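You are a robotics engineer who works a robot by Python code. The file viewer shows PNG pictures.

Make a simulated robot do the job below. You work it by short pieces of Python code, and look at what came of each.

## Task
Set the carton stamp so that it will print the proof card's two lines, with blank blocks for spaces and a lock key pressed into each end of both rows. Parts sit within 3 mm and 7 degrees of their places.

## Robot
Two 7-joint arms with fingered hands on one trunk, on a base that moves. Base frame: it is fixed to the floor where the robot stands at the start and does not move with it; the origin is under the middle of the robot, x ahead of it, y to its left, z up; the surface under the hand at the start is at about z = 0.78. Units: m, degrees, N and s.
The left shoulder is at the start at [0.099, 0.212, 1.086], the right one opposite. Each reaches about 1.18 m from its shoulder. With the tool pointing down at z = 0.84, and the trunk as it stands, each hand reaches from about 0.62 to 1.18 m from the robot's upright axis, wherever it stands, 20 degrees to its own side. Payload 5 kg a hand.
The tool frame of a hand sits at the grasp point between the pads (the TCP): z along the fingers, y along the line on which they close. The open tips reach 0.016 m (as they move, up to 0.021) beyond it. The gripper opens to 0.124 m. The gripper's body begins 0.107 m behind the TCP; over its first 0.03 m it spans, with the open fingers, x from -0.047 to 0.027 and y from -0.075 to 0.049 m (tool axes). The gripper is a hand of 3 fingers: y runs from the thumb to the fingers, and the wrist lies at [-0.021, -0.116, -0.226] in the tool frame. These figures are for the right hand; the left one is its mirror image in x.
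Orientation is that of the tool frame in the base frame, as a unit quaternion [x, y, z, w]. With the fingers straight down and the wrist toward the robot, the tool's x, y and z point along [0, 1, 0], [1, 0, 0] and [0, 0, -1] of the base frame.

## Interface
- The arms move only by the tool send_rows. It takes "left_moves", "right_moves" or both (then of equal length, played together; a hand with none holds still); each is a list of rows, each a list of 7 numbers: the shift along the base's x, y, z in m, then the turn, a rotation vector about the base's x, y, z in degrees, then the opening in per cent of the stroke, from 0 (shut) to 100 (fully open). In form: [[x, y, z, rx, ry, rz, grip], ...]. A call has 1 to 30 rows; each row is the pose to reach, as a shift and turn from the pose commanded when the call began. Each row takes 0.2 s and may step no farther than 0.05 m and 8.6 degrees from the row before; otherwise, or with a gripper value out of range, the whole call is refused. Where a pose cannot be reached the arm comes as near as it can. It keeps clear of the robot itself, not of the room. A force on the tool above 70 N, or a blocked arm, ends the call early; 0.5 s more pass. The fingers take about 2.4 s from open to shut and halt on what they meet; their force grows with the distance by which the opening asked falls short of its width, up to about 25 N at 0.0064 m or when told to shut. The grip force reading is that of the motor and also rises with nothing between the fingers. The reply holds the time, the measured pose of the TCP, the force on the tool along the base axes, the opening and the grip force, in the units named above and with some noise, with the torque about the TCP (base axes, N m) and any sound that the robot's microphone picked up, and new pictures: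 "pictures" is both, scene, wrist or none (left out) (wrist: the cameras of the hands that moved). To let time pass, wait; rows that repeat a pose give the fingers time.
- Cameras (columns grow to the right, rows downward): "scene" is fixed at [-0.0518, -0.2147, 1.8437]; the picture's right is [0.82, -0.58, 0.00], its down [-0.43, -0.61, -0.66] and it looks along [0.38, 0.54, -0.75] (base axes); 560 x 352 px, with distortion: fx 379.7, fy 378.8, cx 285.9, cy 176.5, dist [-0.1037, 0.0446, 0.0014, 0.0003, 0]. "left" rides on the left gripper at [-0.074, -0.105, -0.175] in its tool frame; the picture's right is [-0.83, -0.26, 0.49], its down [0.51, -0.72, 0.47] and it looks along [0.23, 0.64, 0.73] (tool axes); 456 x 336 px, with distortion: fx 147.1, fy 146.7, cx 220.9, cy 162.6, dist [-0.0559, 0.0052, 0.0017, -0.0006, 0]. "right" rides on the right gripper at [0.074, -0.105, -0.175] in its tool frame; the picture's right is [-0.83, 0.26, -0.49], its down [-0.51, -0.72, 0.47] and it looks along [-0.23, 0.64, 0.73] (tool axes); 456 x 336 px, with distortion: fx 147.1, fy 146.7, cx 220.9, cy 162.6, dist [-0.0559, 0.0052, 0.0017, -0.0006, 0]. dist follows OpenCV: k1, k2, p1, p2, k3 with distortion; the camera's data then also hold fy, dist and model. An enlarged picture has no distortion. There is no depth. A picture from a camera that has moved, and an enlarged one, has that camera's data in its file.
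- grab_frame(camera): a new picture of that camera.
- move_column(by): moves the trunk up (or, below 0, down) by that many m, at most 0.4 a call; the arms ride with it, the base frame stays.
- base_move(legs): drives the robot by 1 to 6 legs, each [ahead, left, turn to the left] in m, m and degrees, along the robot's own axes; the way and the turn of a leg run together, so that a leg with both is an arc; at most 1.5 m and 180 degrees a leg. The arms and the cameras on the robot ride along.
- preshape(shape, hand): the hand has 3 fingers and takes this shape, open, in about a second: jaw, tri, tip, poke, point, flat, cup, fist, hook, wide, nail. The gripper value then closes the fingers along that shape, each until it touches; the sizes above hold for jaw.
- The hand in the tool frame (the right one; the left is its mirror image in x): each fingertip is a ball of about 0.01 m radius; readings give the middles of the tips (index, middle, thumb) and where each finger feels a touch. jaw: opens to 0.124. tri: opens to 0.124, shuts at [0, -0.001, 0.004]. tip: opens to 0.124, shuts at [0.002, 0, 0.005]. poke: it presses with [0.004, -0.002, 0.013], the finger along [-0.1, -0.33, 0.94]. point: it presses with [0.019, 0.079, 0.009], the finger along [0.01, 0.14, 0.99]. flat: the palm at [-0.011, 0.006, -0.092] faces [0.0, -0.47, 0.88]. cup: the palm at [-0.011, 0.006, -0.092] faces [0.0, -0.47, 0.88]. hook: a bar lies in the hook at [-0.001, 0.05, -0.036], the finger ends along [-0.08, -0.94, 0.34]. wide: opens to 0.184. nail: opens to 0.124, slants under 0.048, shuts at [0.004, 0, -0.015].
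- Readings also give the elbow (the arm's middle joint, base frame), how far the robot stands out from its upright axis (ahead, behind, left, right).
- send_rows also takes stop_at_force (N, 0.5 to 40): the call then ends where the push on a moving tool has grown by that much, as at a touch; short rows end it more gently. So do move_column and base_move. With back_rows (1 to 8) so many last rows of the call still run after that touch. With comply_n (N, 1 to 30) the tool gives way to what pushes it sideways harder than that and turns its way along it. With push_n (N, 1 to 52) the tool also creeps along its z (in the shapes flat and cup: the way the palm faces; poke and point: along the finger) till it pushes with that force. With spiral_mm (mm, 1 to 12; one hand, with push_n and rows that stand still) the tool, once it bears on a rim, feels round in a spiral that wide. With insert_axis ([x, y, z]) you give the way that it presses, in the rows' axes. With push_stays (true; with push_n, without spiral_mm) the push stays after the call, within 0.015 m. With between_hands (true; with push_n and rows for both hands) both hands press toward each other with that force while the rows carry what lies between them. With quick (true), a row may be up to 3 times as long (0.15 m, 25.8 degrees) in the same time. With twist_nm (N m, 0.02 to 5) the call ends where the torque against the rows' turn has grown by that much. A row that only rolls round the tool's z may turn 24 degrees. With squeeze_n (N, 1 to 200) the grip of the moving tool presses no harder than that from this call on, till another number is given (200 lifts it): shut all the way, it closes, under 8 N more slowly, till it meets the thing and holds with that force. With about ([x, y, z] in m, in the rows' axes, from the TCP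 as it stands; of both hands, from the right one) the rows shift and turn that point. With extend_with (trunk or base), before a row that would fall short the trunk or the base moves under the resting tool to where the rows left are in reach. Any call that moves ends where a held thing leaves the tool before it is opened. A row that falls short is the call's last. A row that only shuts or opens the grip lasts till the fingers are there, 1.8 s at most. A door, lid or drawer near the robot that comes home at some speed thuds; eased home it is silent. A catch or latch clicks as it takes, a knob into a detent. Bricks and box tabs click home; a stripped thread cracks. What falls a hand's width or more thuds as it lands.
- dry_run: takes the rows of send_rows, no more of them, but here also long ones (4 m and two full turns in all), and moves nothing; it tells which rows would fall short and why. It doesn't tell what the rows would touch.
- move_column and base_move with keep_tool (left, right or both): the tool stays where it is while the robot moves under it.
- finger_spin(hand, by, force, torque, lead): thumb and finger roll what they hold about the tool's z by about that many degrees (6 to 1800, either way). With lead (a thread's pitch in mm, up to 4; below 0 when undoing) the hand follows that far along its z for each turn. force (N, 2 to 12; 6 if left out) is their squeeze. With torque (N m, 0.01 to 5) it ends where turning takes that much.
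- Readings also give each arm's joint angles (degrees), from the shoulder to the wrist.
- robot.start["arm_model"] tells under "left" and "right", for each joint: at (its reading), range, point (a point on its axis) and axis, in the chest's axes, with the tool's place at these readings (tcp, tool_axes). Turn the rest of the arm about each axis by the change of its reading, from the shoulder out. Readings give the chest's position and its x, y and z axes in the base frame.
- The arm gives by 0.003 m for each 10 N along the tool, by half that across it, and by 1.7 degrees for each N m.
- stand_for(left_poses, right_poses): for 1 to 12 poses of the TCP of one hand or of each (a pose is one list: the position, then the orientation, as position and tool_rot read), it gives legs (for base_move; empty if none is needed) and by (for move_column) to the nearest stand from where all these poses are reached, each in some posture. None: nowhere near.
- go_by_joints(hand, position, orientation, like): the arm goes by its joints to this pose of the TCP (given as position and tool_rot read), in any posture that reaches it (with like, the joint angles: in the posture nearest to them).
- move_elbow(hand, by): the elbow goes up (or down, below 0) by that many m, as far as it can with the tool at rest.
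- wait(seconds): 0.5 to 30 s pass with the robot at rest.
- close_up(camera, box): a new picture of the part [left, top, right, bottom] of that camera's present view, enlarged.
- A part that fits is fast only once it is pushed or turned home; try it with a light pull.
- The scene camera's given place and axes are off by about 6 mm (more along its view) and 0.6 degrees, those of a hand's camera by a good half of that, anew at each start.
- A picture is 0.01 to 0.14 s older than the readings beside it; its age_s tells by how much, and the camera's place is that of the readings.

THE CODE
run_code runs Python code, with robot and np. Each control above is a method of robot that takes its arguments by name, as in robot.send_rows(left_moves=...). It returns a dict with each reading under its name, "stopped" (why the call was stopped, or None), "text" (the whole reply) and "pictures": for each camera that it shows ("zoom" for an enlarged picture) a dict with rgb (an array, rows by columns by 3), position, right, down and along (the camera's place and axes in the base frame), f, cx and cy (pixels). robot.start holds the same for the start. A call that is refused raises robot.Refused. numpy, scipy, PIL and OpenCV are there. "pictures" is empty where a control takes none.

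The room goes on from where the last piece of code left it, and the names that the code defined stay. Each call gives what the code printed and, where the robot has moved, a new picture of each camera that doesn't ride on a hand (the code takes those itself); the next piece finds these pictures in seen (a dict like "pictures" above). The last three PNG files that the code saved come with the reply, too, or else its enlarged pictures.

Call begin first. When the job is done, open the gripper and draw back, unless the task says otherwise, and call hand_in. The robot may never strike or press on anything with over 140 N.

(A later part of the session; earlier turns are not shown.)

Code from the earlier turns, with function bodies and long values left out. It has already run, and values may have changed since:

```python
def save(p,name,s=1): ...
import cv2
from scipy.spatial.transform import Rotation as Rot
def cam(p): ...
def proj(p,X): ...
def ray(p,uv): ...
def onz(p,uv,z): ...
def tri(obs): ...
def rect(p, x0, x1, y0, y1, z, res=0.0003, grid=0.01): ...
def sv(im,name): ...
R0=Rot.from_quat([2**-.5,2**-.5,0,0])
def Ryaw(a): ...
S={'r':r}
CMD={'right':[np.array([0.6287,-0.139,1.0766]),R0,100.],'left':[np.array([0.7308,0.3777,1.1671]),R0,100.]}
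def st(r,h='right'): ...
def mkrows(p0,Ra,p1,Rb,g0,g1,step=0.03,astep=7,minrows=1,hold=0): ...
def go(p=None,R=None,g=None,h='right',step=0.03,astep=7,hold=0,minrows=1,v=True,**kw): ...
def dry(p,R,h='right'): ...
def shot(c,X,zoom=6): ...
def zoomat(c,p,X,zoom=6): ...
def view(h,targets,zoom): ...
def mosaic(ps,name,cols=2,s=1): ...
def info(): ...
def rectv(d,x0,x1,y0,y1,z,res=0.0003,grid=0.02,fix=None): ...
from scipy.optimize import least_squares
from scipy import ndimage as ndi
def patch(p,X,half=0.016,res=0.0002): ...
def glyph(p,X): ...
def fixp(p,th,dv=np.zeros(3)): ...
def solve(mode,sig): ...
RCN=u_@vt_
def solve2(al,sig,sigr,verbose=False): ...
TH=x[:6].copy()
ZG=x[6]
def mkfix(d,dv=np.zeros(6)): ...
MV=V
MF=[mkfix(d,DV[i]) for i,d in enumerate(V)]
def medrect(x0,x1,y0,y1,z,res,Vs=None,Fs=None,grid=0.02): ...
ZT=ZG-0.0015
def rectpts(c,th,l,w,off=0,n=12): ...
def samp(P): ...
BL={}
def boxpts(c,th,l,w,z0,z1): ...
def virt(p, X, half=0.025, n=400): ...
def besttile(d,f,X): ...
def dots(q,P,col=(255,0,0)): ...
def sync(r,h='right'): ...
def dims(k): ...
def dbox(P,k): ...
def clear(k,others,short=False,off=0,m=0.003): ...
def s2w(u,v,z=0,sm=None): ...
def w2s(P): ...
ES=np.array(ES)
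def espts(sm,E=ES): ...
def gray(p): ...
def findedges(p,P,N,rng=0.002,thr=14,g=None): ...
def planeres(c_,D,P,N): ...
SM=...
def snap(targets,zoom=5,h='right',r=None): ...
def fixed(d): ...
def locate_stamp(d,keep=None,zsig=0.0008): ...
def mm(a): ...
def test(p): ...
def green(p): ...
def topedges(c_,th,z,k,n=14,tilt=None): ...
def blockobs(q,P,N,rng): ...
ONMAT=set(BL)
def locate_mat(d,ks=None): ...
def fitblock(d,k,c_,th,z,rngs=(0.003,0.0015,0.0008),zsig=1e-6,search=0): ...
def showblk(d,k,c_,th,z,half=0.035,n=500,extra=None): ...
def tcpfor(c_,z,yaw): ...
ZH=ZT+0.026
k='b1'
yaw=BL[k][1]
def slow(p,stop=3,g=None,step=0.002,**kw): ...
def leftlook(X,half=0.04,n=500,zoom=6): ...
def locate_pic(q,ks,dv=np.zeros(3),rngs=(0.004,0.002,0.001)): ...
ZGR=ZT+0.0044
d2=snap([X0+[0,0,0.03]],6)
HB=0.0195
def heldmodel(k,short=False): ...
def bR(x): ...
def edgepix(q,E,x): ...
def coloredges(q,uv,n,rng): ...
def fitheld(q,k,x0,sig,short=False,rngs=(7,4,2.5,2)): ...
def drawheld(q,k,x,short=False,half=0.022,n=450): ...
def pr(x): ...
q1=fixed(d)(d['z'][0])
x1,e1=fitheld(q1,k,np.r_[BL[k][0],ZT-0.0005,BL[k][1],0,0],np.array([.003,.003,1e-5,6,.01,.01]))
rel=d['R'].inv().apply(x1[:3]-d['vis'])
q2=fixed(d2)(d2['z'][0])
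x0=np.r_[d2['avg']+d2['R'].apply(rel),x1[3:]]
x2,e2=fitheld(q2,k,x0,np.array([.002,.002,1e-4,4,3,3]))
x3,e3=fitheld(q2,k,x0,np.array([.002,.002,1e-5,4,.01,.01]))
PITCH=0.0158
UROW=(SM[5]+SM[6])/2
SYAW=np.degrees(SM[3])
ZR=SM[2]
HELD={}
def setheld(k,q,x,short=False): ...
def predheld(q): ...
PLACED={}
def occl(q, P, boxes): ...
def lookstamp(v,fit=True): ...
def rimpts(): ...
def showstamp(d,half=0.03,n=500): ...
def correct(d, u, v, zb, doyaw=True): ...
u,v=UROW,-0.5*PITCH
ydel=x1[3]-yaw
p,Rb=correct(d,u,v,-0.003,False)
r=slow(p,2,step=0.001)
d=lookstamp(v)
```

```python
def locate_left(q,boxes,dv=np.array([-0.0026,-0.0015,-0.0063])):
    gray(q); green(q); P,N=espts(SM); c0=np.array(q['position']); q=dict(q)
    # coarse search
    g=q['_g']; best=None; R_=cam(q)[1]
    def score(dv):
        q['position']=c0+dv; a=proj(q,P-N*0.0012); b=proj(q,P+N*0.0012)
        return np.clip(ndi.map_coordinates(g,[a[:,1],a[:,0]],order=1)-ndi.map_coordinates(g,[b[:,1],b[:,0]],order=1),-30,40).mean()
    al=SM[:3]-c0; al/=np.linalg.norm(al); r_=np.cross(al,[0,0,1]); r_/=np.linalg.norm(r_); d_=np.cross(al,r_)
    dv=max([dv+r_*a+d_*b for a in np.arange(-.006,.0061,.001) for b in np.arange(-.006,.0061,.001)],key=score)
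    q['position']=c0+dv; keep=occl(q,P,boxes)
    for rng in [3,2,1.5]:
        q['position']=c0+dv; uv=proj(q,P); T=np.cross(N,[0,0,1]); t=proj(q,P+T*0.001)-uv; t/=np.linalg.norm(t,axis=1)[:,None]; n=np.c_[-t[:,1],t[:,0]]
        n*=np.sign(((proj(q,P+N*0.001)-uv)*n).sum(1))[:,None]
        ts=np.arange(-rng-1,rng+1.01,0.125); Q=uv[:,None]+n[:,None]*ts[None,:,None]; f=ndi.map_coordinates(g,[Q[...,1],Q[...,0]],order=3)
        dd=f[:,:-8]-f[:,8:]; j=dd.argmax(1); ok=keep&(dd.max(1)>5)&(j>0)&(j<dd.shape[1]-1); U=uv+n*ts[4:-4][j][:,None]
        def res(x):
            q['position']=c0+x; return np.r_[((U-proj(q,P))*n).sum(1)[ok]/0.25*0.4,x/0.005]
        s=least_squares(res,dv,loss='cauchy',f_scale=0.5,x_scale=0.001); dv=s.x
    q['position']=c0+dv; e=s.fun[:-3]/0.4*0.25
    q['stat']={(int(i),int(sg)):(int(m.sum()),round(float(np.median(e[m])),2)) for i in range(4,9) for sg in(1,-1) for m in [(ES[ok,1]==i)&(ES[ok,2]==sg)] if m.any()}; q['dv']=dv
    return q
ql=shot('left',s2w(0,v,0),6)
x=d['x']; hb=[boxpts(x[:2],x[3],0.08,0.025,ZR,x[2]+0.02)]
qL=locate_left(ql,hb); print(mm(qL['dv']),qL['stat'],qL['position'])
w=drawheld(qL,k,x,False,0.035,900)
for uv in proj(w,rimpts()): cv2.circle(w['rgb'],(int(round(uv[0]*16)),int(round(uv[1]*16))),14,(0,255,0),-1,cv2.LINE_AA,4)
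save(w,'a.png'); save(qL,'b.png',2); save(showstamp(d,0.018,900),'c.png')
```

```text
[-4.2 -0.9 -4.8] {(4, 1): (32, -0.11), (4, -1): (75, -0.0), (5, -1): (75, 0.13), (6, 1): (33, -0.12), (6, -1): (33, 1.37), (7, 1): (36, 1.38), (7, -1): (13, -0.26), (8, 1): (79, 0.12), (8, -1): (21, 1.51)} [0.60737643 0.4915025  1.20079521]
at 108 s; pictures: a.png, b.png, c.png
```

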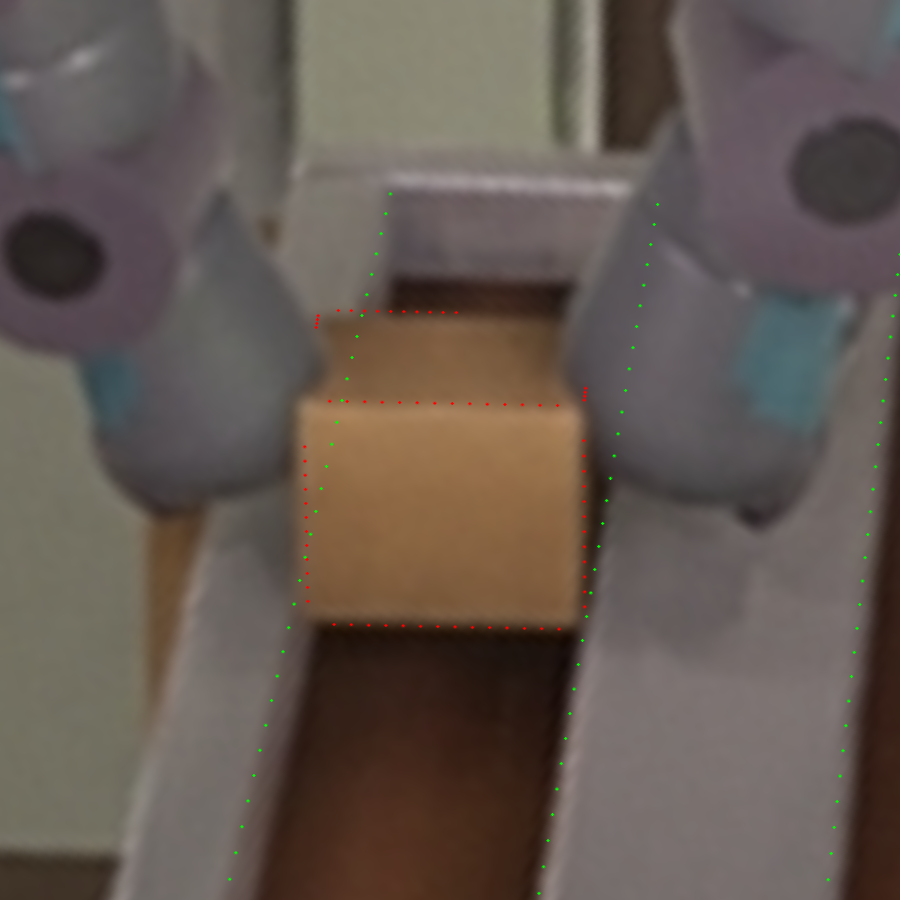

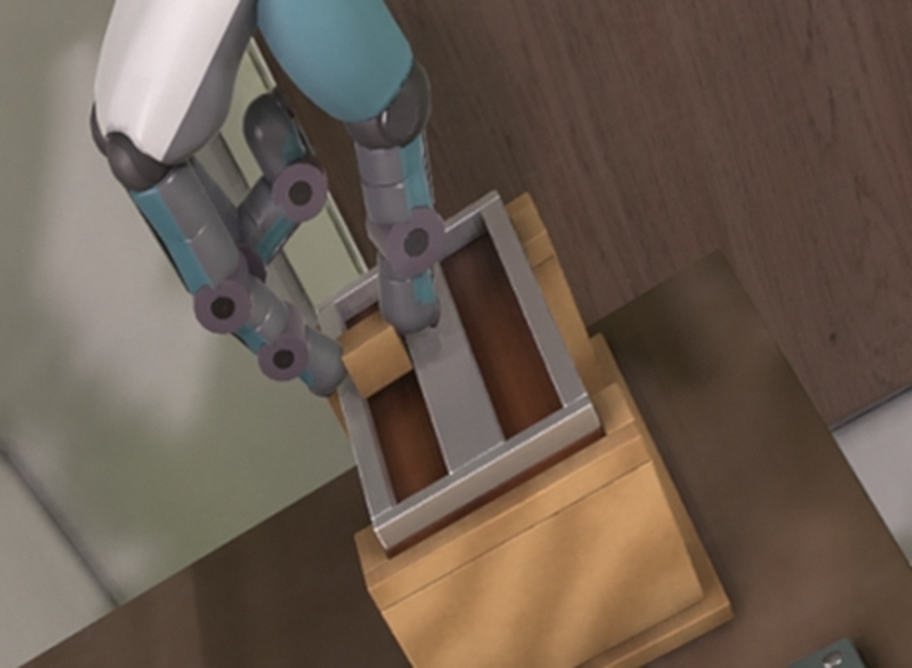

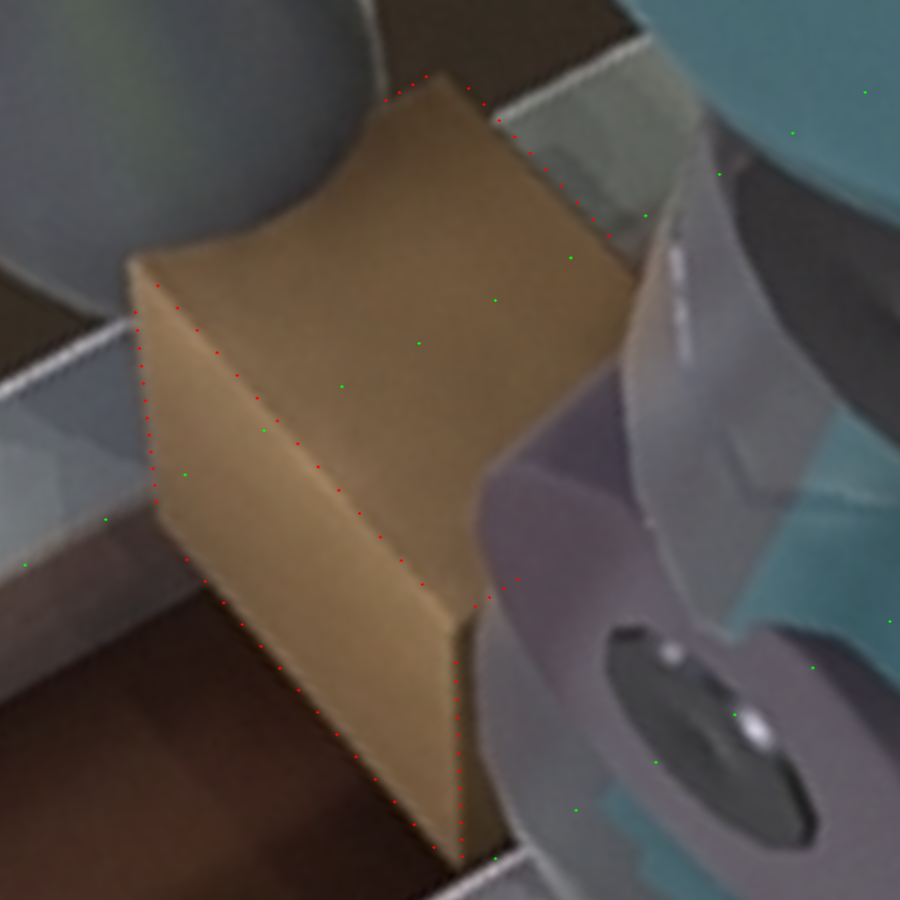

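```python
p,Rb=correct(d,u-0.0003,v,0.0012); go(p,Rb,v=False); d=lookstamp(v); print(d['r']['right_fingertips'])
p,Rb=correct(d,u-0.0003,v,-0.003,False); r=slow(p,2,step=0.001); print(st(r)[:100],r['right_fingertips']); d=lookstamp(v)
mosaic([showstamp(d),leftlook(s2w(u,v,0.01),0.04)],'a.png',2,1.3)
```

```text
bottom uvz [22.  -7.5  1.2] yaw 0.6 tilt [-0.2  0.6] slip [ 0.1 -0.2 -0. ] n 527 [14, 14, 11, 12, 9, 4, 1] F [-0.18, 0.06, -0.21]
[[0.0015, 0.0171, 0.0053], [-0.0134, -0.0032, -0.0704], [-0.0002, -0.0197, 0.0033]]
   STOP stopped in row 3 (right hand): the force on the tool changed [0.5, -0.3, 0.3] [[0.0022, 0.0097, 0.0055], None, [0.0005, -0.0123, 0.0037]]
t=110.0 pos=[0.6634, -0.1428, 0.8982] yaw/tilt=[-0.1 -0.1 -1.7] F=[0.5, -0.3, 0.3] w=0.0147 gf=6.3 s [[0.0015, 0.0171, 0.0053], [-0.0134, -0.0032, -0.0704], [-0.0002, -0.0197, 0.0033]]
  bottom uvz [22.7 -7.9  0.8] yaw 0.2 tilt [-0.4  0.7] slip [ 0.6 -0.2 -0. ] n 523 [14, 14, 12, 11, 9, 3, 1] F [-0.8, -0.04, 0.4]
at 111 s; pictures: scene, a.png
```

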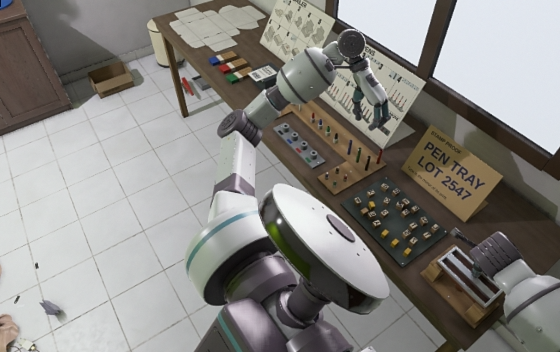

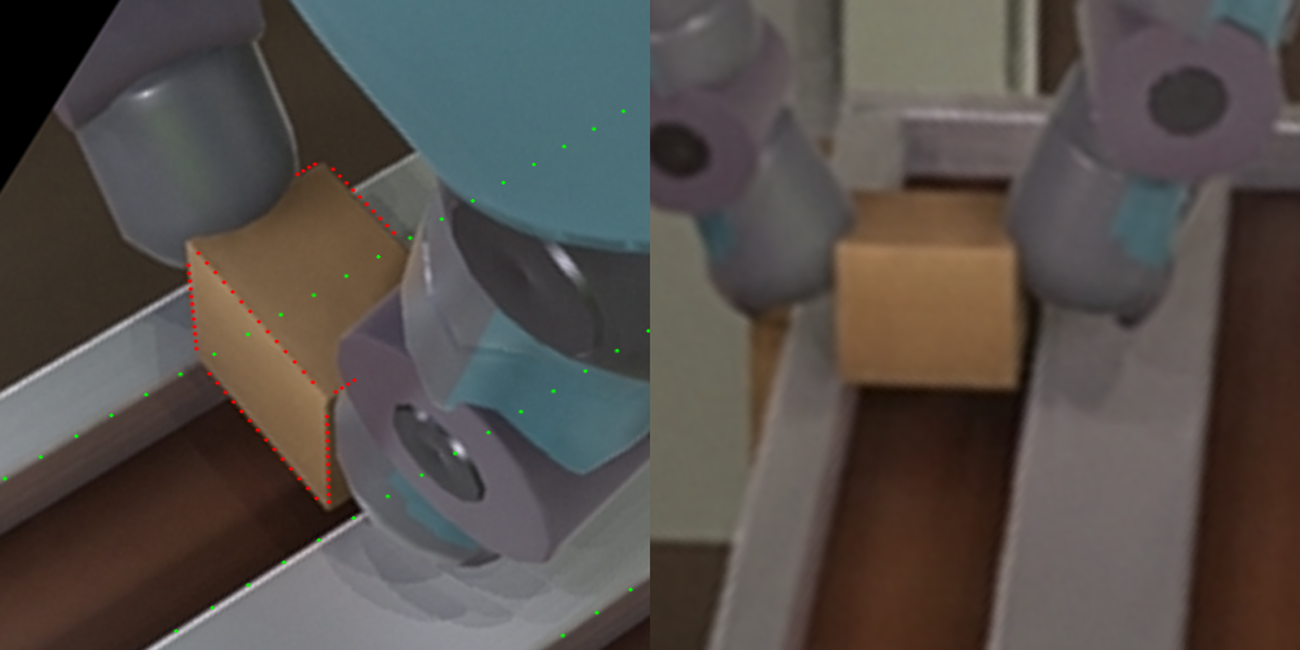

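```python
rows=[[-0.0016*min(1,(i+1)/8),0,0,0,0,0,0] for i in range(14)]
r=robot.send_rows(right_moves=rows,push_n=2); print(r['text'][r['text'].find('right_position'):])
d=lookstamp(v)
mosaic([showstamp(d),leftlook(s2w(u,v,0.01),0.04)],'a.png',2,1.3)
```

```text
right_position: [0.6626, -0.1426, 0.8927]
right_tool_rot: [0.718, 0.697, 0.001, 0.001]
right_force: [-0.7, 0.5, 2.2]
right_mean force: [-0.15, 0.1, 0.33]
right_ft_torque: [-0.02, 0.08, 0.03]
right_width: 0.0165
right_grasp_force: 6.1
right_shape: tip
right_fingertips: [[0.0019, 0.0178, 0.0046], [-0.0134, -0.0032, -0.0704], [-0.0002, -0.0197, 0.0033]]
right_touch: [[0.002, 0.0116, 0.0049], -, [0.0, -0.0139, 0.0072]]
right_joint angles: [139.0, 54.3, -98.9, 130.9, -120.4, 79.5, -97.7]
right_elbow: [0.4027, -0.5803, 1.139]
right joints allow a turn about the tool's z of: [300.0, -50.0]
trunk travel left (down, up): [-0.269, 0.294]
robot x, y, heading: [0.0032, -0.0007, 0.0]
stands out: [0.763, 0.298, 0.703, 0.66]
chest position: [0.0845, 0.0006, 1.0928]
chest axes: [[0.8045, 0.0, -0.594], [0.0, 1.0, 0.0], [0.594, 0.0, 0.8045]]
  bottom uvz [21.7 -7.9 -4.8] yaw 1.1 tilt [ 0.  -1.2] slip [ 0.5 -0.1  0. ] n 485 [14, 13, 12, 7, 5, 4, 1] F [-0.29, -0.07, 2.13]
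at 114 s; pictures: scene, a.png
```

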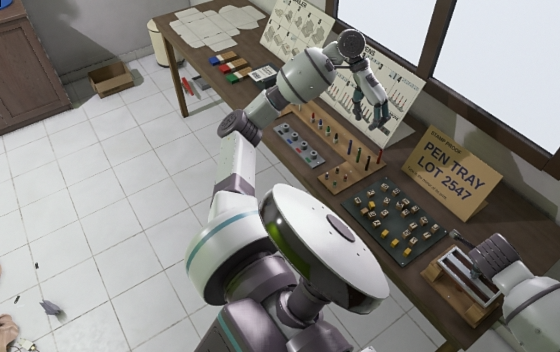

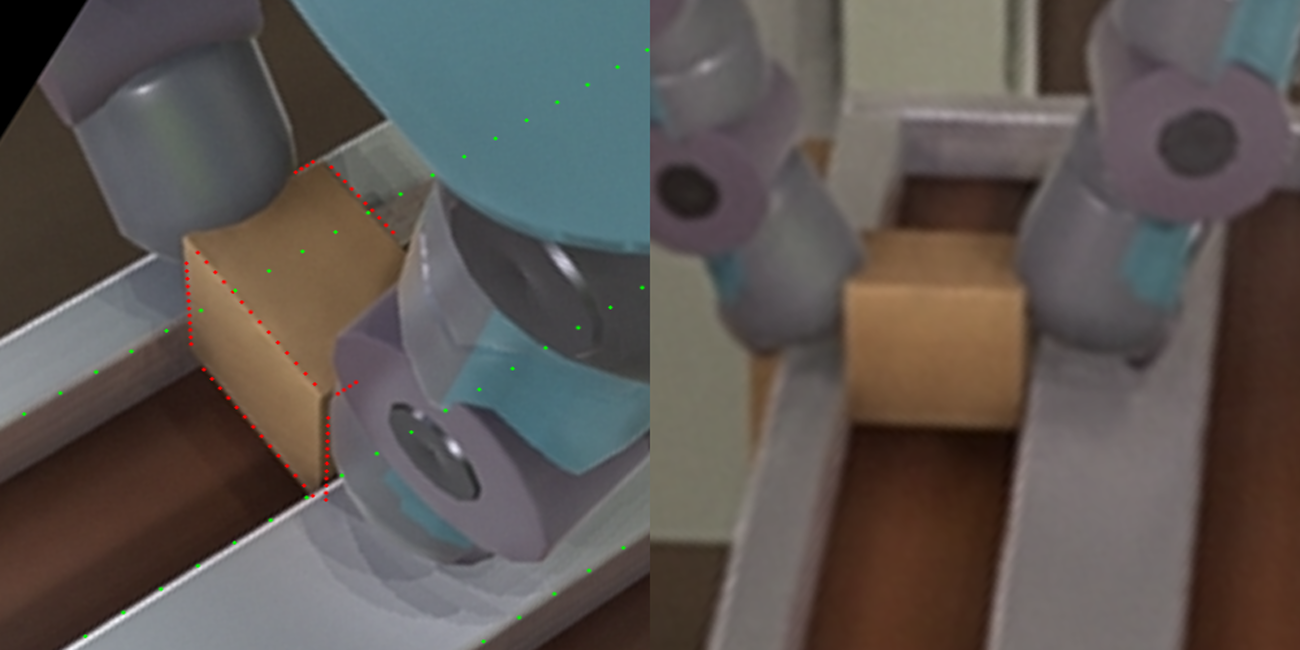

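```python
CMD['right'][0]=d['vis'].copy()
r=go(CMD['right'][0]+[0,0,0.0012]); 
r=go(g=20,hold=2); print(r['right_fingertips'],r.get('right_touch'))
HELD.clear()
l1=leftlook(s2w(u,v,0.01),0.04)
r=go(CMD['right'][0]+[0,0,0.02],step=0.005)
r=go(CMD['right'][0]+[0.01,-0.03,0.0])
d=lookstamp(v); q=besttile(d,fixed(d),s2w(u,v,0.01))
x,e=fitheld(q,k,np.r_[s2w(u,v,0.0105),SYAW,0,0],np.array([.002,.002,.001,3,.01,.01])); print(mm(w2s(x[:3])),x[3]-SYAW,e)
mosaic([l1,drawheld(q,k,x,False,0.03,500),leftlook(s2w(u,v,0.01),0.04)],'a.png',3,1)
```

```text
t=114.5 pos=[0.6625, -0.1426, 0.8928] yaw/tilt=[-0.1 -0.1 -1.7] F=[0.1, 0.3, 0.4] w=0.0165 gf=5.9 stop=None
t=116.4 pos=[0.6625, -0.1426, 0.893] yaw/tilt=[-0.1 -0.1 -1.7] F=[0.07, -0.01, 0.13] w=0.0232 gf=0.0 stop=None
[[0.002, 0.0221, 0.0063], [-0.0126, -0.0055, -0.0593], [0.0004, -0.0241, 0.004]] None
t=117.8 pos=[0.6603, -0.1431, 0.9119] yaw/tilt=[ 0.  -0.2 -1.7] F=[0.9, -0.9, -0.3] w=0.0231 gf=0.2 stop=None
t=118.7 pos=[0.6697, -0.1736, 0.9131] yaw/tilt=[-0.1 -0.1 -1.7] F=[0.0, 0.4, 0.3] w=0.0231 gf=0.0 stop=None
[21.4 -7.7 10.5] -0.06847366792924964 [(10, -0.9), (14, 0.3), (12, -0.1), (7, -0.2), (8, 0.1), (4, 0.1), (4, 0.2)]
at 119 s; pictures: scene, a.png
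```

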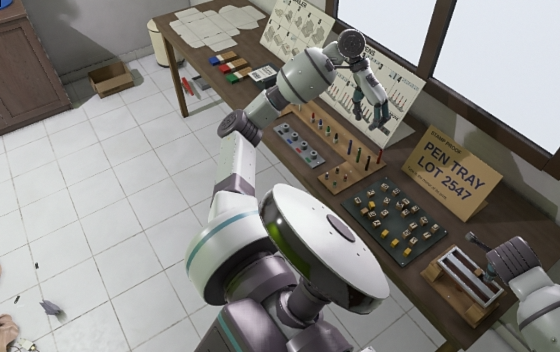

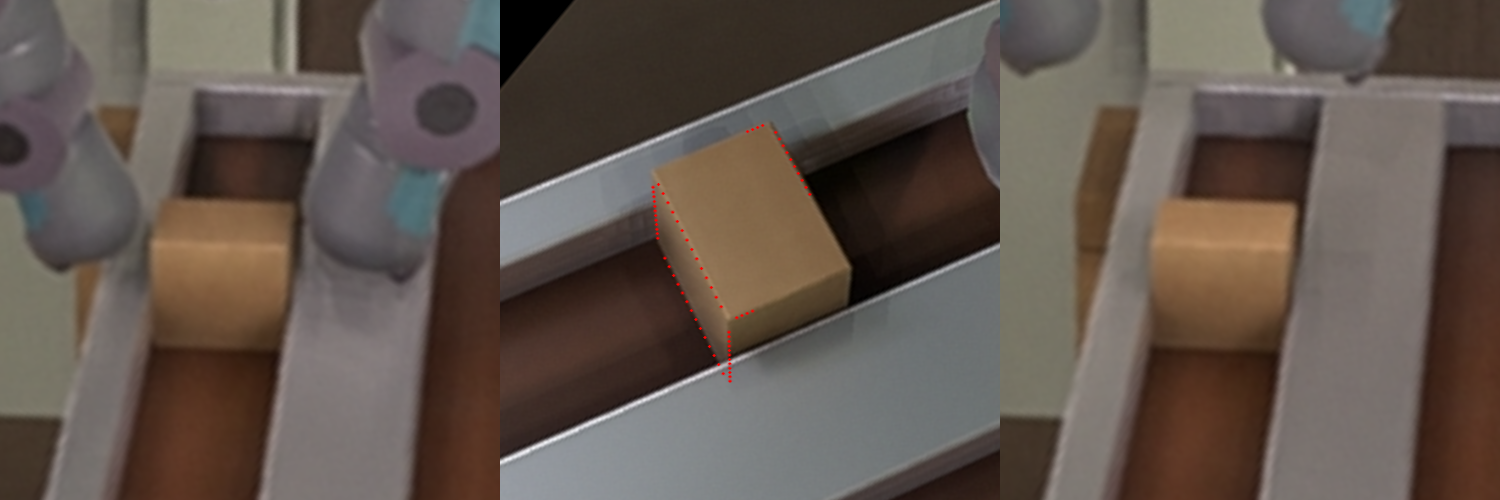

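```python
PLACED['b1']=[x[:2].copy(),x[3]]
PIN=np.array([0.0009,-0.0005,0]); ZSAFE=0.93
def ztop(k): return ZT-(0.0005 if k[0]=='b' else 0)
def up():
    p=CMD['right'][0]
    if p[2]<ZSAFE-0.002: go([p[0],p[1],ZSAFE],v=False)
def matlook(c_,excl=()):
    d=snap([np.r_[c_+[0,0.008],ZT]],4); locate_mat(d,ONMAT-set(excl)); return d
def approach(k,yaw,off=(0,0),g=21,tight=False,refit=False):
    up(); c_=BL[k][0]; tgt=lambda z: tcpfor(BL[k][0]+off,z,yaw)
    p0,Ra,_=CMD['right']
    if abs((Ryaw(yaw)*Ra.inv()).magnitude())>2.6: go(None,Rot.from_rotvec((Ryaw(yaw)*Ra.inv()).as_rotvec()/2)*Ra,v=False)
    r=go(tgt(ZSAFE),Ryaw(yaw),g=g,v=False); assert np.linalg.norm(CMD['right'][0]-tgt(ZSAFE))<1e-6
    r=go(tgt(ZH+0.003),v=False); assert np.linalg.norm(CMD['right'][0]-tgt(ZH+0.003))<1e-6
    d=matlook(c_); print(k,'hover err',mm(d['vis']-tgt(ZH+0.003)),'dv',mm(d['dv']),d['nin'],'j',r['right_joint angles'],'elb',r['right_elbow'])
    assert d['nin']>25
    if tight:
        for i in range(3):
            go(tgt(ZH-0.002)-(d['vis']-CMD['right'][0]),v=False); d=matlook(c_); e=d['vis']-tgt(ZH-0.002); print('   err',mm(e))
            if np.linalg.norm(e[:2])<0.0005: break
    S['bias']=d['tcp']-CMD['right'][0]
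    r=slow(tgt(ZGR)-(d['vis']-CMD['right'][0]),2.5,step=0.003)
    d=matlook(c_); e=d['vis']-tgt(ZGR); print('   down err',mm(e),d['nin'],r.get('right_touch'),r['right_fingertips'][::2])
    if r['stopped'] and e[2]>0.002: raise RuntimeError('stopped on the way down')
    if abs(e[2])>0.0006 or np.linalg.norm(e[:2])>0.0012:
        go(CMD['right'][0]-e,v=False); d=matlook(c_); e=d['vis']-tgt(ZGR); print('   down err',mm(e),d['nin'])
    return d
def grasp(k,yaw,short=False,sq=6,lift=0.03):
    r=go(g=0,hold=2,squeeze_n=sq,v=False); c_=BL[k][0]
    d=snap([np.r_[c_+[0,0.008],ZT],np.r_[c_,ZT-0.008]],5); locate_mat(d,ONMAT-{k}) ; q=fixed(d)(d['z'][1])
    th=BL[k][1]; st_=90 if short else 0; th=th+st_+180*np.round((yaw-th-st_)/180)
    c0=(d['vis']+d['R'].apply([0,-0.001,0]))[:2]; e=np.array([np.cos(np.radians(yaw)),np.sin(np.radians(yaw))]); c1=c_+e*((c0-c_)@e)
    x,e=fitheld(q,k,np.r_[c1,ztop(k),th,0,0],np.array([.002,.002,1e-5,4,.01,.01]),short)
    setheld(k,q,x,short); HELD['dth']=BL[k][1]-th; ONMAT.discard(k)
    print('   held: w',r['right_width'],r['right_grasp_force'],'tool',mm(d['R'].inv().apply(x[:3]-d['vis'])),'dyaw',round(x[3]-yaw,1),'moved',mm(x[:2]-c_),[a for a,b in e],d['nin'])
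    w1=drawheld(q,k,x,short,0.03,400)
    r=go(CMD['right'][0]+[0,0,lift],step=0.006,v=False); assert r['right_grasp_force']>3 and r['right_width']>0.006,(r['right_width'],r['right_grasp_force'])
    return w1
k='T2'; yaw=BL[k][1]
d=approach(k,yaw,g=20,tight=True); w0=showblk(d,k,*BL[k],ZT,0.04,400)
w1=grasp(k,yaw)
mosaic([w0,w1],'a.png',2,1.4)
```

```text
T2 hover err [ 0.1 -0.9  1.1] dv [0.1 0.6 0.7] 331 j [134.3, 26.8, -101.0, 118.2, -124.0, 86.8, -78.0] elb [0.5411, -0.3966, 1.1375]
   err [-0.5  0.2 -0.2]
   err [1.2 0.8 0. ]
   err [-0.2  0.6 -1. ]
   down err [-0.5  0.5  0.4] 261 None [[0.002, 0.0221, 0.0063], [0.0004, -0.0241, 0.004]]
   held: w 0.0172 5.7 tool [0.4 0.1 4.7] dyaw 1.7 moved [ 0.2 -0.1] [14, 14, 12, 11, 10, 4, 0] 337
at 133 s; pictures: scene, a.png
```

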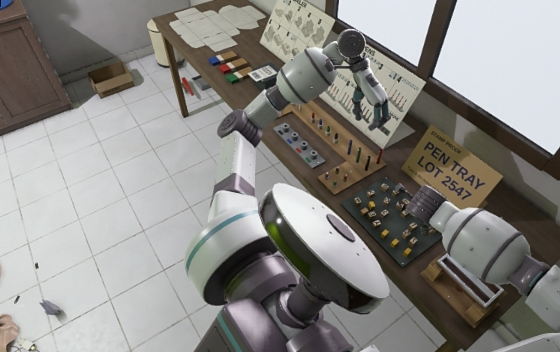

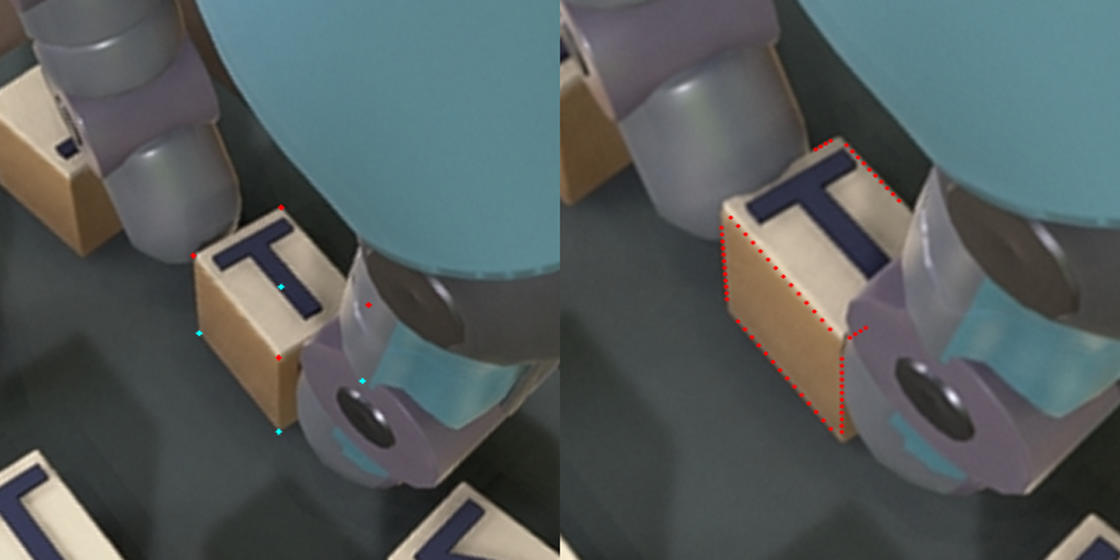

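```python
UB=-0.0003   # bias of the estimate across the channel
def over(u,v):
    up(); k=HELD['k']
    # yaw of the hand that squares the block
    Rc=Rot.from_matrix(RCN)  # camera axes in the tool frame
    Mt=Rot.from_matrix(Rot.from_rotvec(TH[:3]).as_matrix()@RCN).inv()*HELD['Rc']; ex=(R0*Mt).apply([1,0,0]); ydel=np.degrees(np.arctan2(ex[1],ex[0]))
    yw=SYAW-ydel; assert abs(yw)<20,yw
    b=S.get('sb',np.zeros(3))
    go(s2w(u,v,ZSAFE-ZR)-[b[0],b[1],0],Ryaw(yw),v=False); go(s2w(u,v,0.0245+0.018)-b,step=0.01,v=False)
    d=lookstamp(v); S['sb']=d['vis']-CMD['right'][0]; return d
def lower(d,u,v,ztarget=0.0025):
    p,Rb=correct(d,u+UB,v,d['bot'][2])
    if np.linalg.norm(p-CMD['right'][0])>0.0008 or abs(d['x'][3]-SYAW)>1:
        go(p,Rb,v=False); d=lookstamp(v)
    S['bias']=d['tcp']-CMD['right'][0]
    p,Rb=correct(d,u+UB,v,ztarget,False); r=slow(p,2.5,step=0.002); d=lookstamp(v)
    if r['stopped'] and d['bot'][2]>0.005: raise RuntimeError('stopped high')
    return d
def enter(d,u,v,depth=-0.0038,vtol=0.0012):
    for i in range(3):
        if abs(d['bot'][0]-u-UB)<0.0006 and abs(d['x'][3]-SYAW)<1.0 and abs(d['bot'][1]-v)<vtol: break
        p,Rb=correct(d,u+UB,v,0.002); go(p,Rb,v=False); d=lookstamp(v)
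    S['bias']=d['tcp']-CMD['right'][0]
    p,Rb=correct(d,u+UB,v,depth,False); r=slow(p,2,step=0.001); d=lookstamp(v)
    for i in range(4):
        if d['bot'][2]<-0.0025: return d
        e=u+UB-d['bot'][0]; sw=e+np.sign(e)*0.0005
        if i>=2: sw=-np.sign(S['sw'])*0.0012
        S['sw']=sw; dy=float(np.clip(SYAW-d['x'][3],-2,2)); print('   sweep',mm(sw),round(dy,1))
        rows=[[sw*min(1,(j+1)/6),0,0,0,0,dy*min(1,(j+1)/6),0] for j in range(10)]
        r=robot.send_rows(right_moves=rows,push_n=2); CMD['right'][1]=Rot.from_euler('z',dy,degrees=True)*CMD['right'][1]
        d=lookstamp(v); CMD['right'][0]=d['vis']-S['sb']
    if d['bot'][2]<-0.0025: return d
    raise RuntimeError('not in')
def snug(d,u,v,depth=-0.0038):
    for i in range(3):
        if abs(d['bot'][1]-v)<0.0004 and -0.0045<d['bot'][2]<-0.0028: break
        p,Rb=correct(d,u+UB,v,depth,False); p[0]=CMD['right'][0][0]+np.clip(p[0]-CMD['right'][0][0],-0.0004,0.0004)
        go(p,step=0.001,v=False); d=lookstamp(v)
    return d
def release(u,v,g=20):
    k=HELD['k']; r=go(g=g,hold=2,v=False); HELD.clear(); PLACED[k]=[s2w(u,v)[:2],SYAW]
    S['bias']=np.array(r['right_position'])-CMD['right'][0]
    go(CMD['right'][0]+[0,0,0.008],step=0.003,v=False); go(CMD['right'][0]+[0,0,0.014],step=0.007,v=False)
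ZP=0.0105
def survey(v,name='a.png',extra=[]):
    go(s2w(0.035,min(v,0.03)-0.045,0.052),Ryaw(0),v=False); d=lookstamp(min(v,0.03)-0.005); out={}
    for k,(c_,th) in PLACED.items():
        z=ZR+ZP+(ztop(k)-ZT)+0.0005
        X=np.r_[c_,z]; q=besttile(d,fixed(d),X); uv=proj(q,X)
        if not(30<uv[0]<426 and 30<uv[1]<304): continue
        c2,t2,_,cnt=fitblock(d,k,c_,th,z,rngs=(0.0015,0.001,0.0006))
        if min(cnt[0]+cnt[1],cnt[2]+cnt[3])>=12: PLACED[k]=[c2,t2]
        out[k]=(mm(w2s(np.r_[c2,z])[:2]).tolist(),round(t2-SYAW,1),cnt)
    for k in sorted(out,key=lambda k:(-np.sign(out[k][0][0]),-out[k][0][1])): print('  ',k,*out[k])
    im=rectv(d,0.59,0.69,-0.225,-0.04,ZR+ZP+0.0005,0.0002,0.01,fixed(d))
    for k,(c_,th) in PLACED.items():
        for P in boxpts(c_,th,*dims(k),0,0)[:4]: cv2.circle(im,(int(round((-0.04-P[1])/0.0002)),int(round((0.69-P[0])/0.0002))),1,(255,0,0),-1)
    if name: mosaic(extra+[im],name,len(extra)+1)
    return d,im
u=UROW; v=w2s(np.r_[PLACED['b1'][0],0])[1]+PITCH; print(mm([u,v]))
d=over(u,v+0.003); d=lower(d,u,v+0.003); d=enter(d,u,v+0.003); w0=showstamp(d,0.03,400); d=snug(d,u,v); w1=showstamp(d,0.03,400)
mosaic([w0,w1,leftlook(s2w(u,v,0.01),0.04,400)],'a.png',3,1.1)
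```

```text
[21.9  8.1]
  bottom uvz [21.7 10.7 18.4] yaw 0.1 tilt [0.2 0.6] slip [0.2 0.  0. ] n 582 [14, 14, 12, 12, 8, 4, 0] F [0.07, -0.66, -0.02]
  bottom uvz [22.6 12.1  1.7] yaw -0.1 tilt [0.3 1. ] slip [0.2 0.1 0. ] n 522 [14, 14, 11, 12, 8, 4, 0] F [-0.13, 0.2, 0.06]
  bottom uvz [22.  11.2  1.7] yaw -0.1 tilt [0.2 0.8] slip [0.2 0.  0. ] n 520 [14, 14, 12, 12, 5, 4, 0] F [-0.17, 0.35, -0.29]
  bottom uvz [21.1 10.2 -3.3] yaw 0.1 tilt [0.1 0.8] slip [0.5 0.  0. ] n 510 [14, 14, 12, 12, 6, 4, 0] F [0.67, 0.28, -0.1]
  bottom uvz [21.7  8.5 -4.4] yaw -0.1 tilt [0.3 2.1] slip [0.5 0.1 0. ] n 549 [14, 14, 12, 10, 8, 4, 1] F [-0.44, -0.1, 0.29]
at 145 s; pictures: scene, a.png
```

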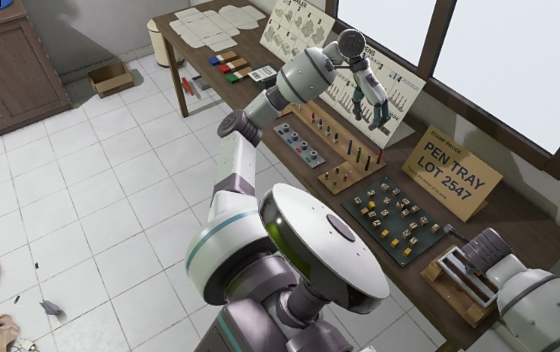

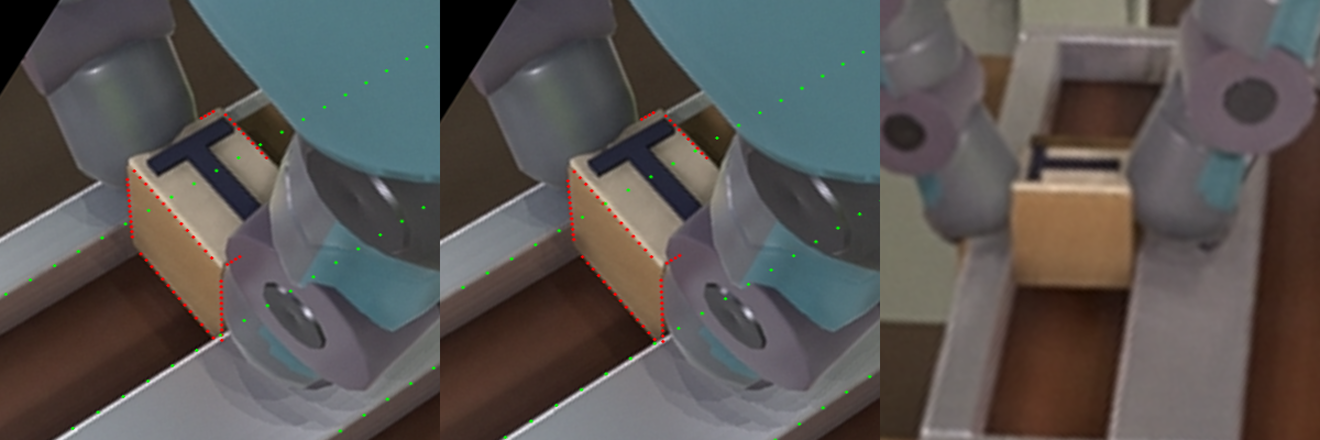

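```python
release(u,v); d,im=survey(v)
```

```text
T2 [21.8, 9.2] -0.4 [21, 27, 28, 14]
   b1 [21.4, -7.7] -0.1 [0, 0, 0, 0]
at 150 s; pictures: scene, a.png
```

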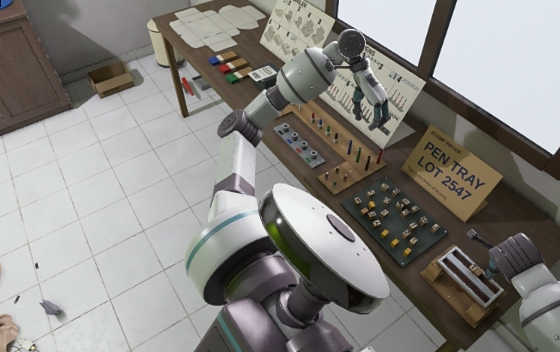

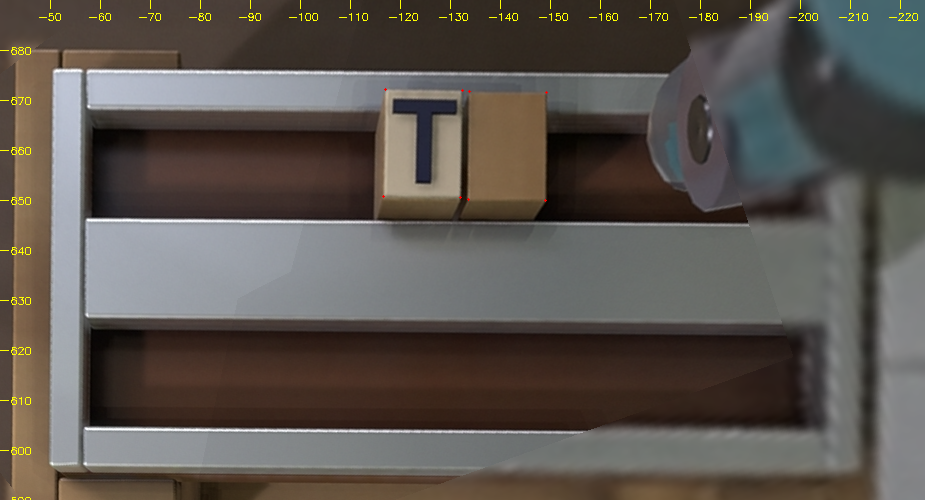

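```python
def blockobs(q,P,N,rng):
    ok,X,m=findedges(q,P,N,rng,thr=9,g=q['_G'])
    uv=proj(q,X-N*0.0006); col=np.stack([ndi.map_coordinates(q['_rgb'][...,i],[uv[:,1],uv[:,0]],order=1) for i in range(3)],-1)
    ok&=(col[:,0]>105)&(col[:,0]>col[:,2]+8)&(col[:,1]>col[:,2]+4)
    return ok,X
go([0.68,0.56,1.15],Ryaw(-60),h='left')
k='N'; yaw=BL[k][1]
d=approach(k,yaw,off=0.0018*np.array([0.891,0.454]),g=20,tight=True)
for kk in ['N','Y','P','F']:
    fb=fitblock(d,kk,*BL[kk],ZT); print(kk,mm(fb[0]-BL[kk][0]),round(fb[1]-BL[kk][1],1),fb[3])
w0=showblk(d,k,*BL[k],ZT,0.045,600); save(w0,'a.png')
```

```text
t=152.1 pos=[0.6809, 0.5602, 1.1496] yaw/tilt=[  0.   0. -60.] F=[0.2, -1.0, 0.6] w=0.0362 gf=0.1 stop=None
N hover err [-1.2 -0.1 -0.4] dv [-1.4  0.3 -0.2] 329 j [135.2, -2.7, -101.2, 85.9, -99.7, 111.3, -32.1] elb [0.5764, -0.1541, 1.1386]
   err [ 0.5 -0.1 -0.3]
   down err [0.4 0.8 0.1] 218 None [[0.0014, 0.0223, 0.0063], [-0.0001, -0.0229, 0.0022]]
N [0.1 0.1] -0.4 [14, 0, 12, 0]
Y [1.7 1.8] -0.4 [14, 14, 14, 14]
P [-0.2  0.2] 0.5 [11, 0, 2, 0]
F [0. 0.] -0.6 [14, 0, 8, 0]
at 161 s; pictures: scene, a.png
```

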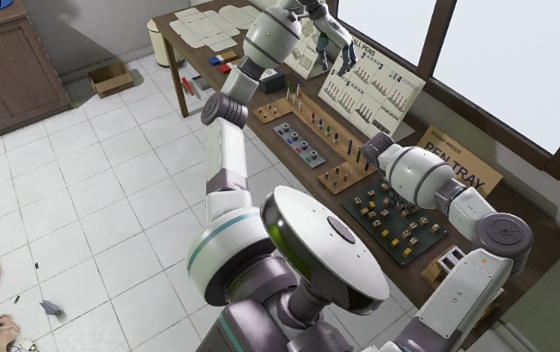

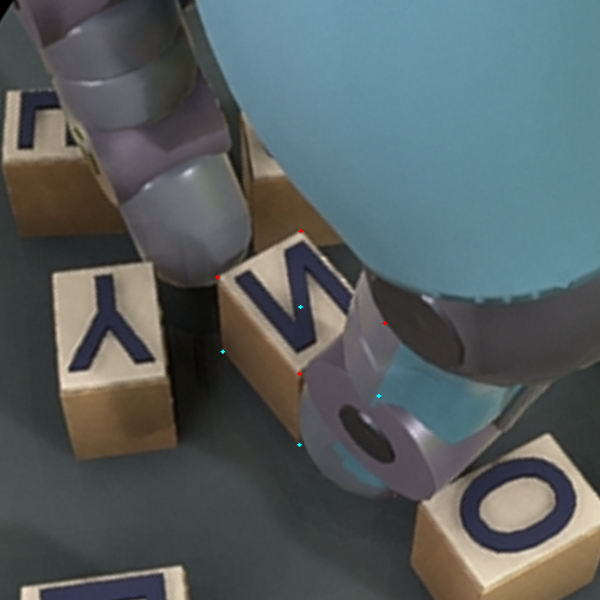

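```python
fb=fitblock(d,'Y',*BL['Y'],ZT); BL['Y']=[fb[0],fb[1]]
go(CMD['right'][0]-0.0007*np.array([0.891,0.454,0]),v=False)
w1=grasp(k,yaw)
def slotv(i): return (3.5-i)*PITCH
u=UROW; v=slotv(5); side=-1
d=over(u,v+side*0.003); w2=showstamp(d,0.03,400); mosaic([w1,w2],'a.png',2,1.3)
```

```text
held: w 0.0166 6.1 tool [-1.2 -0.1  4.8] dyaw -0.6 moved [ 0.2 -0.5] [12, 14, 9, 9, 9, 4, 1] 315
  bottom uvz [ 22.6 -27.5  17.3] yaw 0.9 tilt [-0.2  0.8] slip [ 0.4  0.2 -0. ] n 576 [14, 14, 9, 9, 5, 4, 1] F [-0.06, -0.25, 0.21]
at 172 s; pictures: scene, a.png
```

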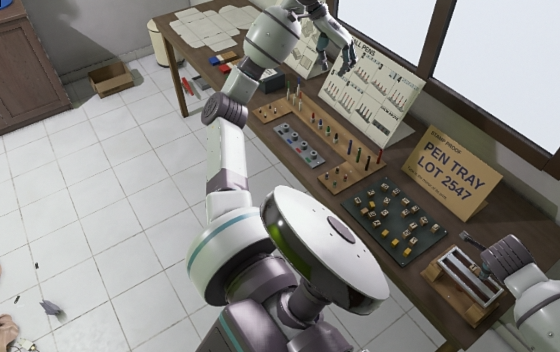

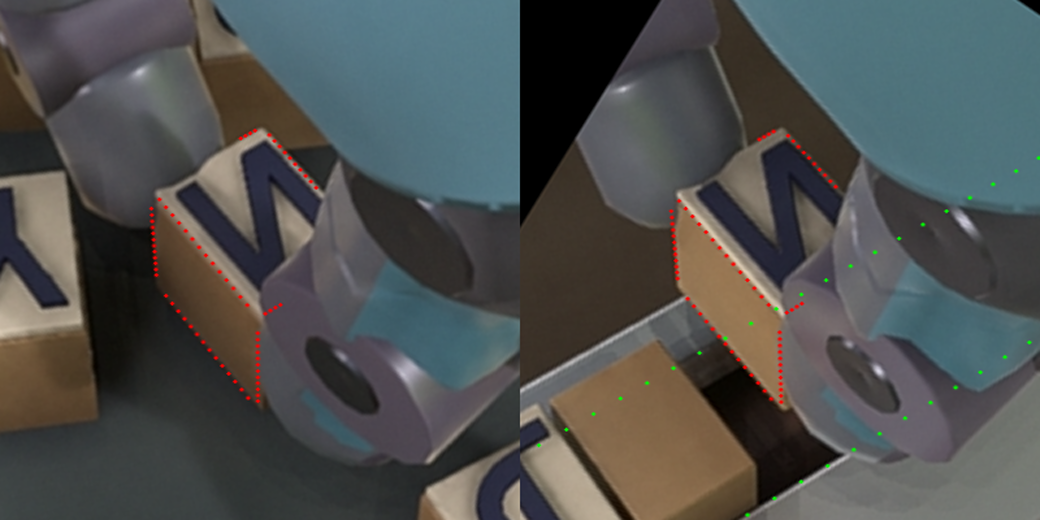

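```python
ims=[]
B0={'N':(np.array([0.7052,0.1840]),-63.0),'O':BL['O'],'E':BL['E'],'T1':BL['T1'],'P':BL['P'],'3':BL['3'],'L':BL['L'],'R':BL['R']}
def upright(c_,th,z,res=0.00008,n=340):
    t=(np.arange(n)-n/2+.5)*res; W_,U_=np.meshgrid(-t,-t); a=np.radians(th)
    P=np.stack([c_[0]+np.cos(a)*U_-np.sin(a)*W_,c_[1]+np.sin(a)*U_+np.cos(a)*W_,np.full_like(U_,z)],-1); o=[]
    for dd,f in zip(MV,MF):
        q=besttile(dd,f,np.r_[c_,z]); uv=proj(q,P).astype(np.float32); o.append(cv2.remap(np.asarray(q['rgb']).astype(np.uint8),uv[...,0],uv[...,1],cv2.INTER_CUBIC))
    return np.median(o,axis=0).astype(np.uint8)
for kk,(c_,th) in B0.items():
    im=upright(c_,th,ZG); f=im.astype(float); m=(f[...,2]>f[...,0]+10)&(f[...,2]>f[...,1]+10); m=ndi.binary_opening(m,iterations=2); lab,n=ndi.label(m); m=lab==(np.bincount(lab.ravel())[1:].argmax()+1)
    rr,cc=np.where(m); print(kk,'top/bottom',round((170-rr.min())*0.08,2),round((rr.max()+1-170)*0.08,2),'left/right',round((170-cc.min())*0.08,2),round((cc.max()+1-170)*0.08,2)); ims.append(im)
mosaic(ims,'a.png',4)
```

```text
N top/bottom 7.76 7.68 left/right 5.84 6.24
O top/bottom 7.6 8.0 left/right 5.76 6.08
E top/bottom 7.92 7.92 left/right 5.92 6.32
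T1 top/bottom 7.6 7.84 left/right 5.76 5.76
P top/bottom 7.6 7.92 left/right 5.92 6.08
3 top/bottom 7.76 7.92 left/right 5.36 5.12
L top/bottom 7.36 7.92 left/right 5.68 5.68
R top/bottom 8.0 7.52 left/right 4.96 6.32
at 172 s; pictures: a.png
```

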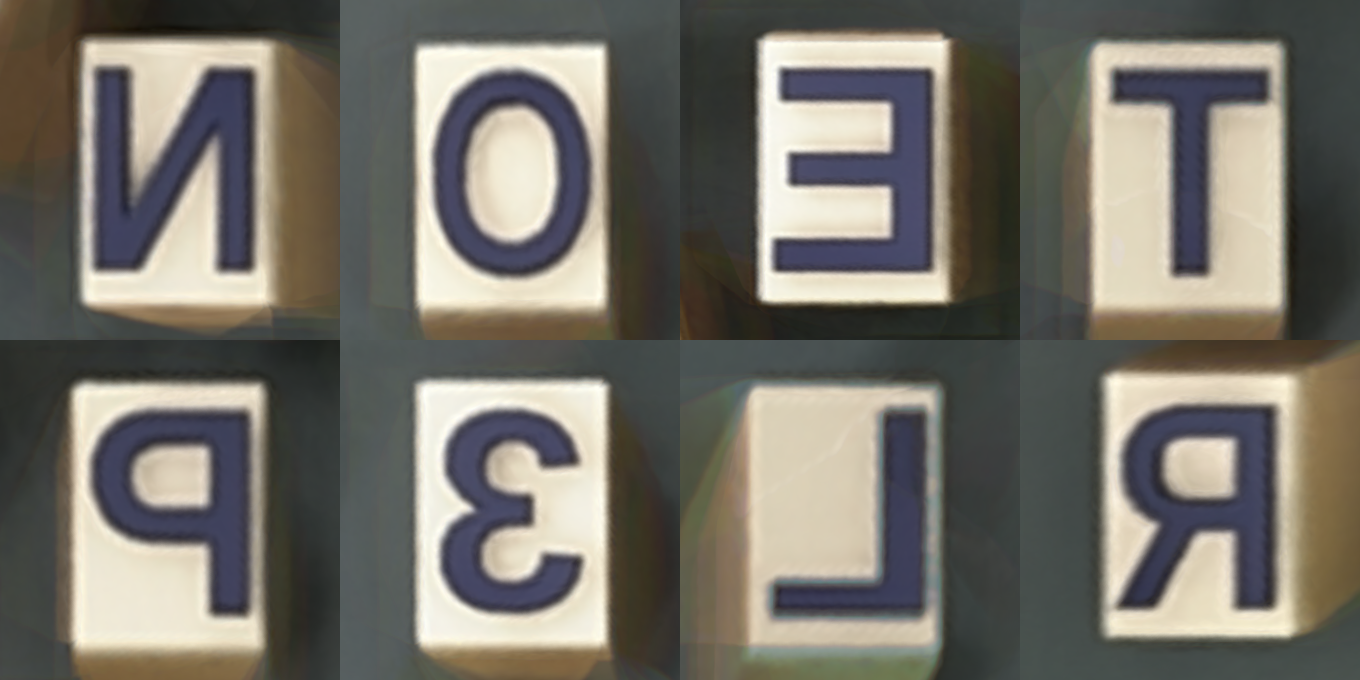

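```python
def finish(d,u,v,side,gap=0.003):
    d=lower(d,u,v+side*gap); d=enter(d,u,v+side*gap); d=snug(d,u,v); w=showstamp(d,0.036,500)
    assert d['bot'][2]<-0.002
    release(u,d['bot'][1]); return w
w=finish(d,u,v,side); d,im=survey(v,extra=[w])
```

```text
bottom uvz [ 21.3 -26.8  17.2] yaw 0.2 tilt [-0.2  0.8] slip [ 0.4  0.1 -0. ] n 576 [14, 14, 9, 8, 4, 4, 1] F [-0.07, 0.15, -0.02]
  bottom uvz [ 21.3 -25.9   2.8] yaw -0.6 tilt [0.2 1.9] slip [ 0.5  0.2 -0. ] n 529 [14, 14, 8, 9, 7, 4, 1] F [-0.05, -0.18, -0.05]
   STOP stopped in row 6 (right hand): the force on the tool changed [0.9, 0.0, -0.7] [[0.0018, 0.0102, 0.0047], None, [-0.0002, -0.0125, 0.0041]]
  bottom uvz [ 21.3 -26.5  -1.1] yaw -0.4 tilt [-1.3  0.6] slip [ 0.4  0.2 -0. ] n 506 [13, 3, 8, 8, 9, 4, 1] F [0.16, -0.4, -0.06]
   sweep 0.8 0.4
  bottom uvz [ 20.3 -25.8  -4.5] yaw -2.5 tilt [-0.1  6.5] slip [ 1.4  0.4 -0. ] n 513 [14, 0, 5, 9, 9, 4, 1] F [-0.3, -0.27, 1.83]
  bottom uvz [ 21.2 -23.2  -4.5] yaw -1.8 tilt [-0.6  3.1] slip [ 0.7  0.4 -0. ] n 514 [14, 6, 0, 11, 9, 4, 1] F [-0.09, 0.03, 0.46]
  bottom uvz [ 20.5 -23.4  -3.9] yaw -4.8 tilt [ 3.8 11. ] slip [ 2.2 -1.2  0. ] n 514 [12, 5, 4, 9, 1, 4, 2] F [-1.23, 0.42, 0.24]
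   T2 [21.8, 9.2] -0.2 [28, 28, 26, 26]
   b1 [21.3, -7.4] 0.4 [0, 25, 26, 14]
   N [22.1, -23.8] -0.6 [14, 14, 14, 3]
at 188 s; pictures: scene, a.png
```

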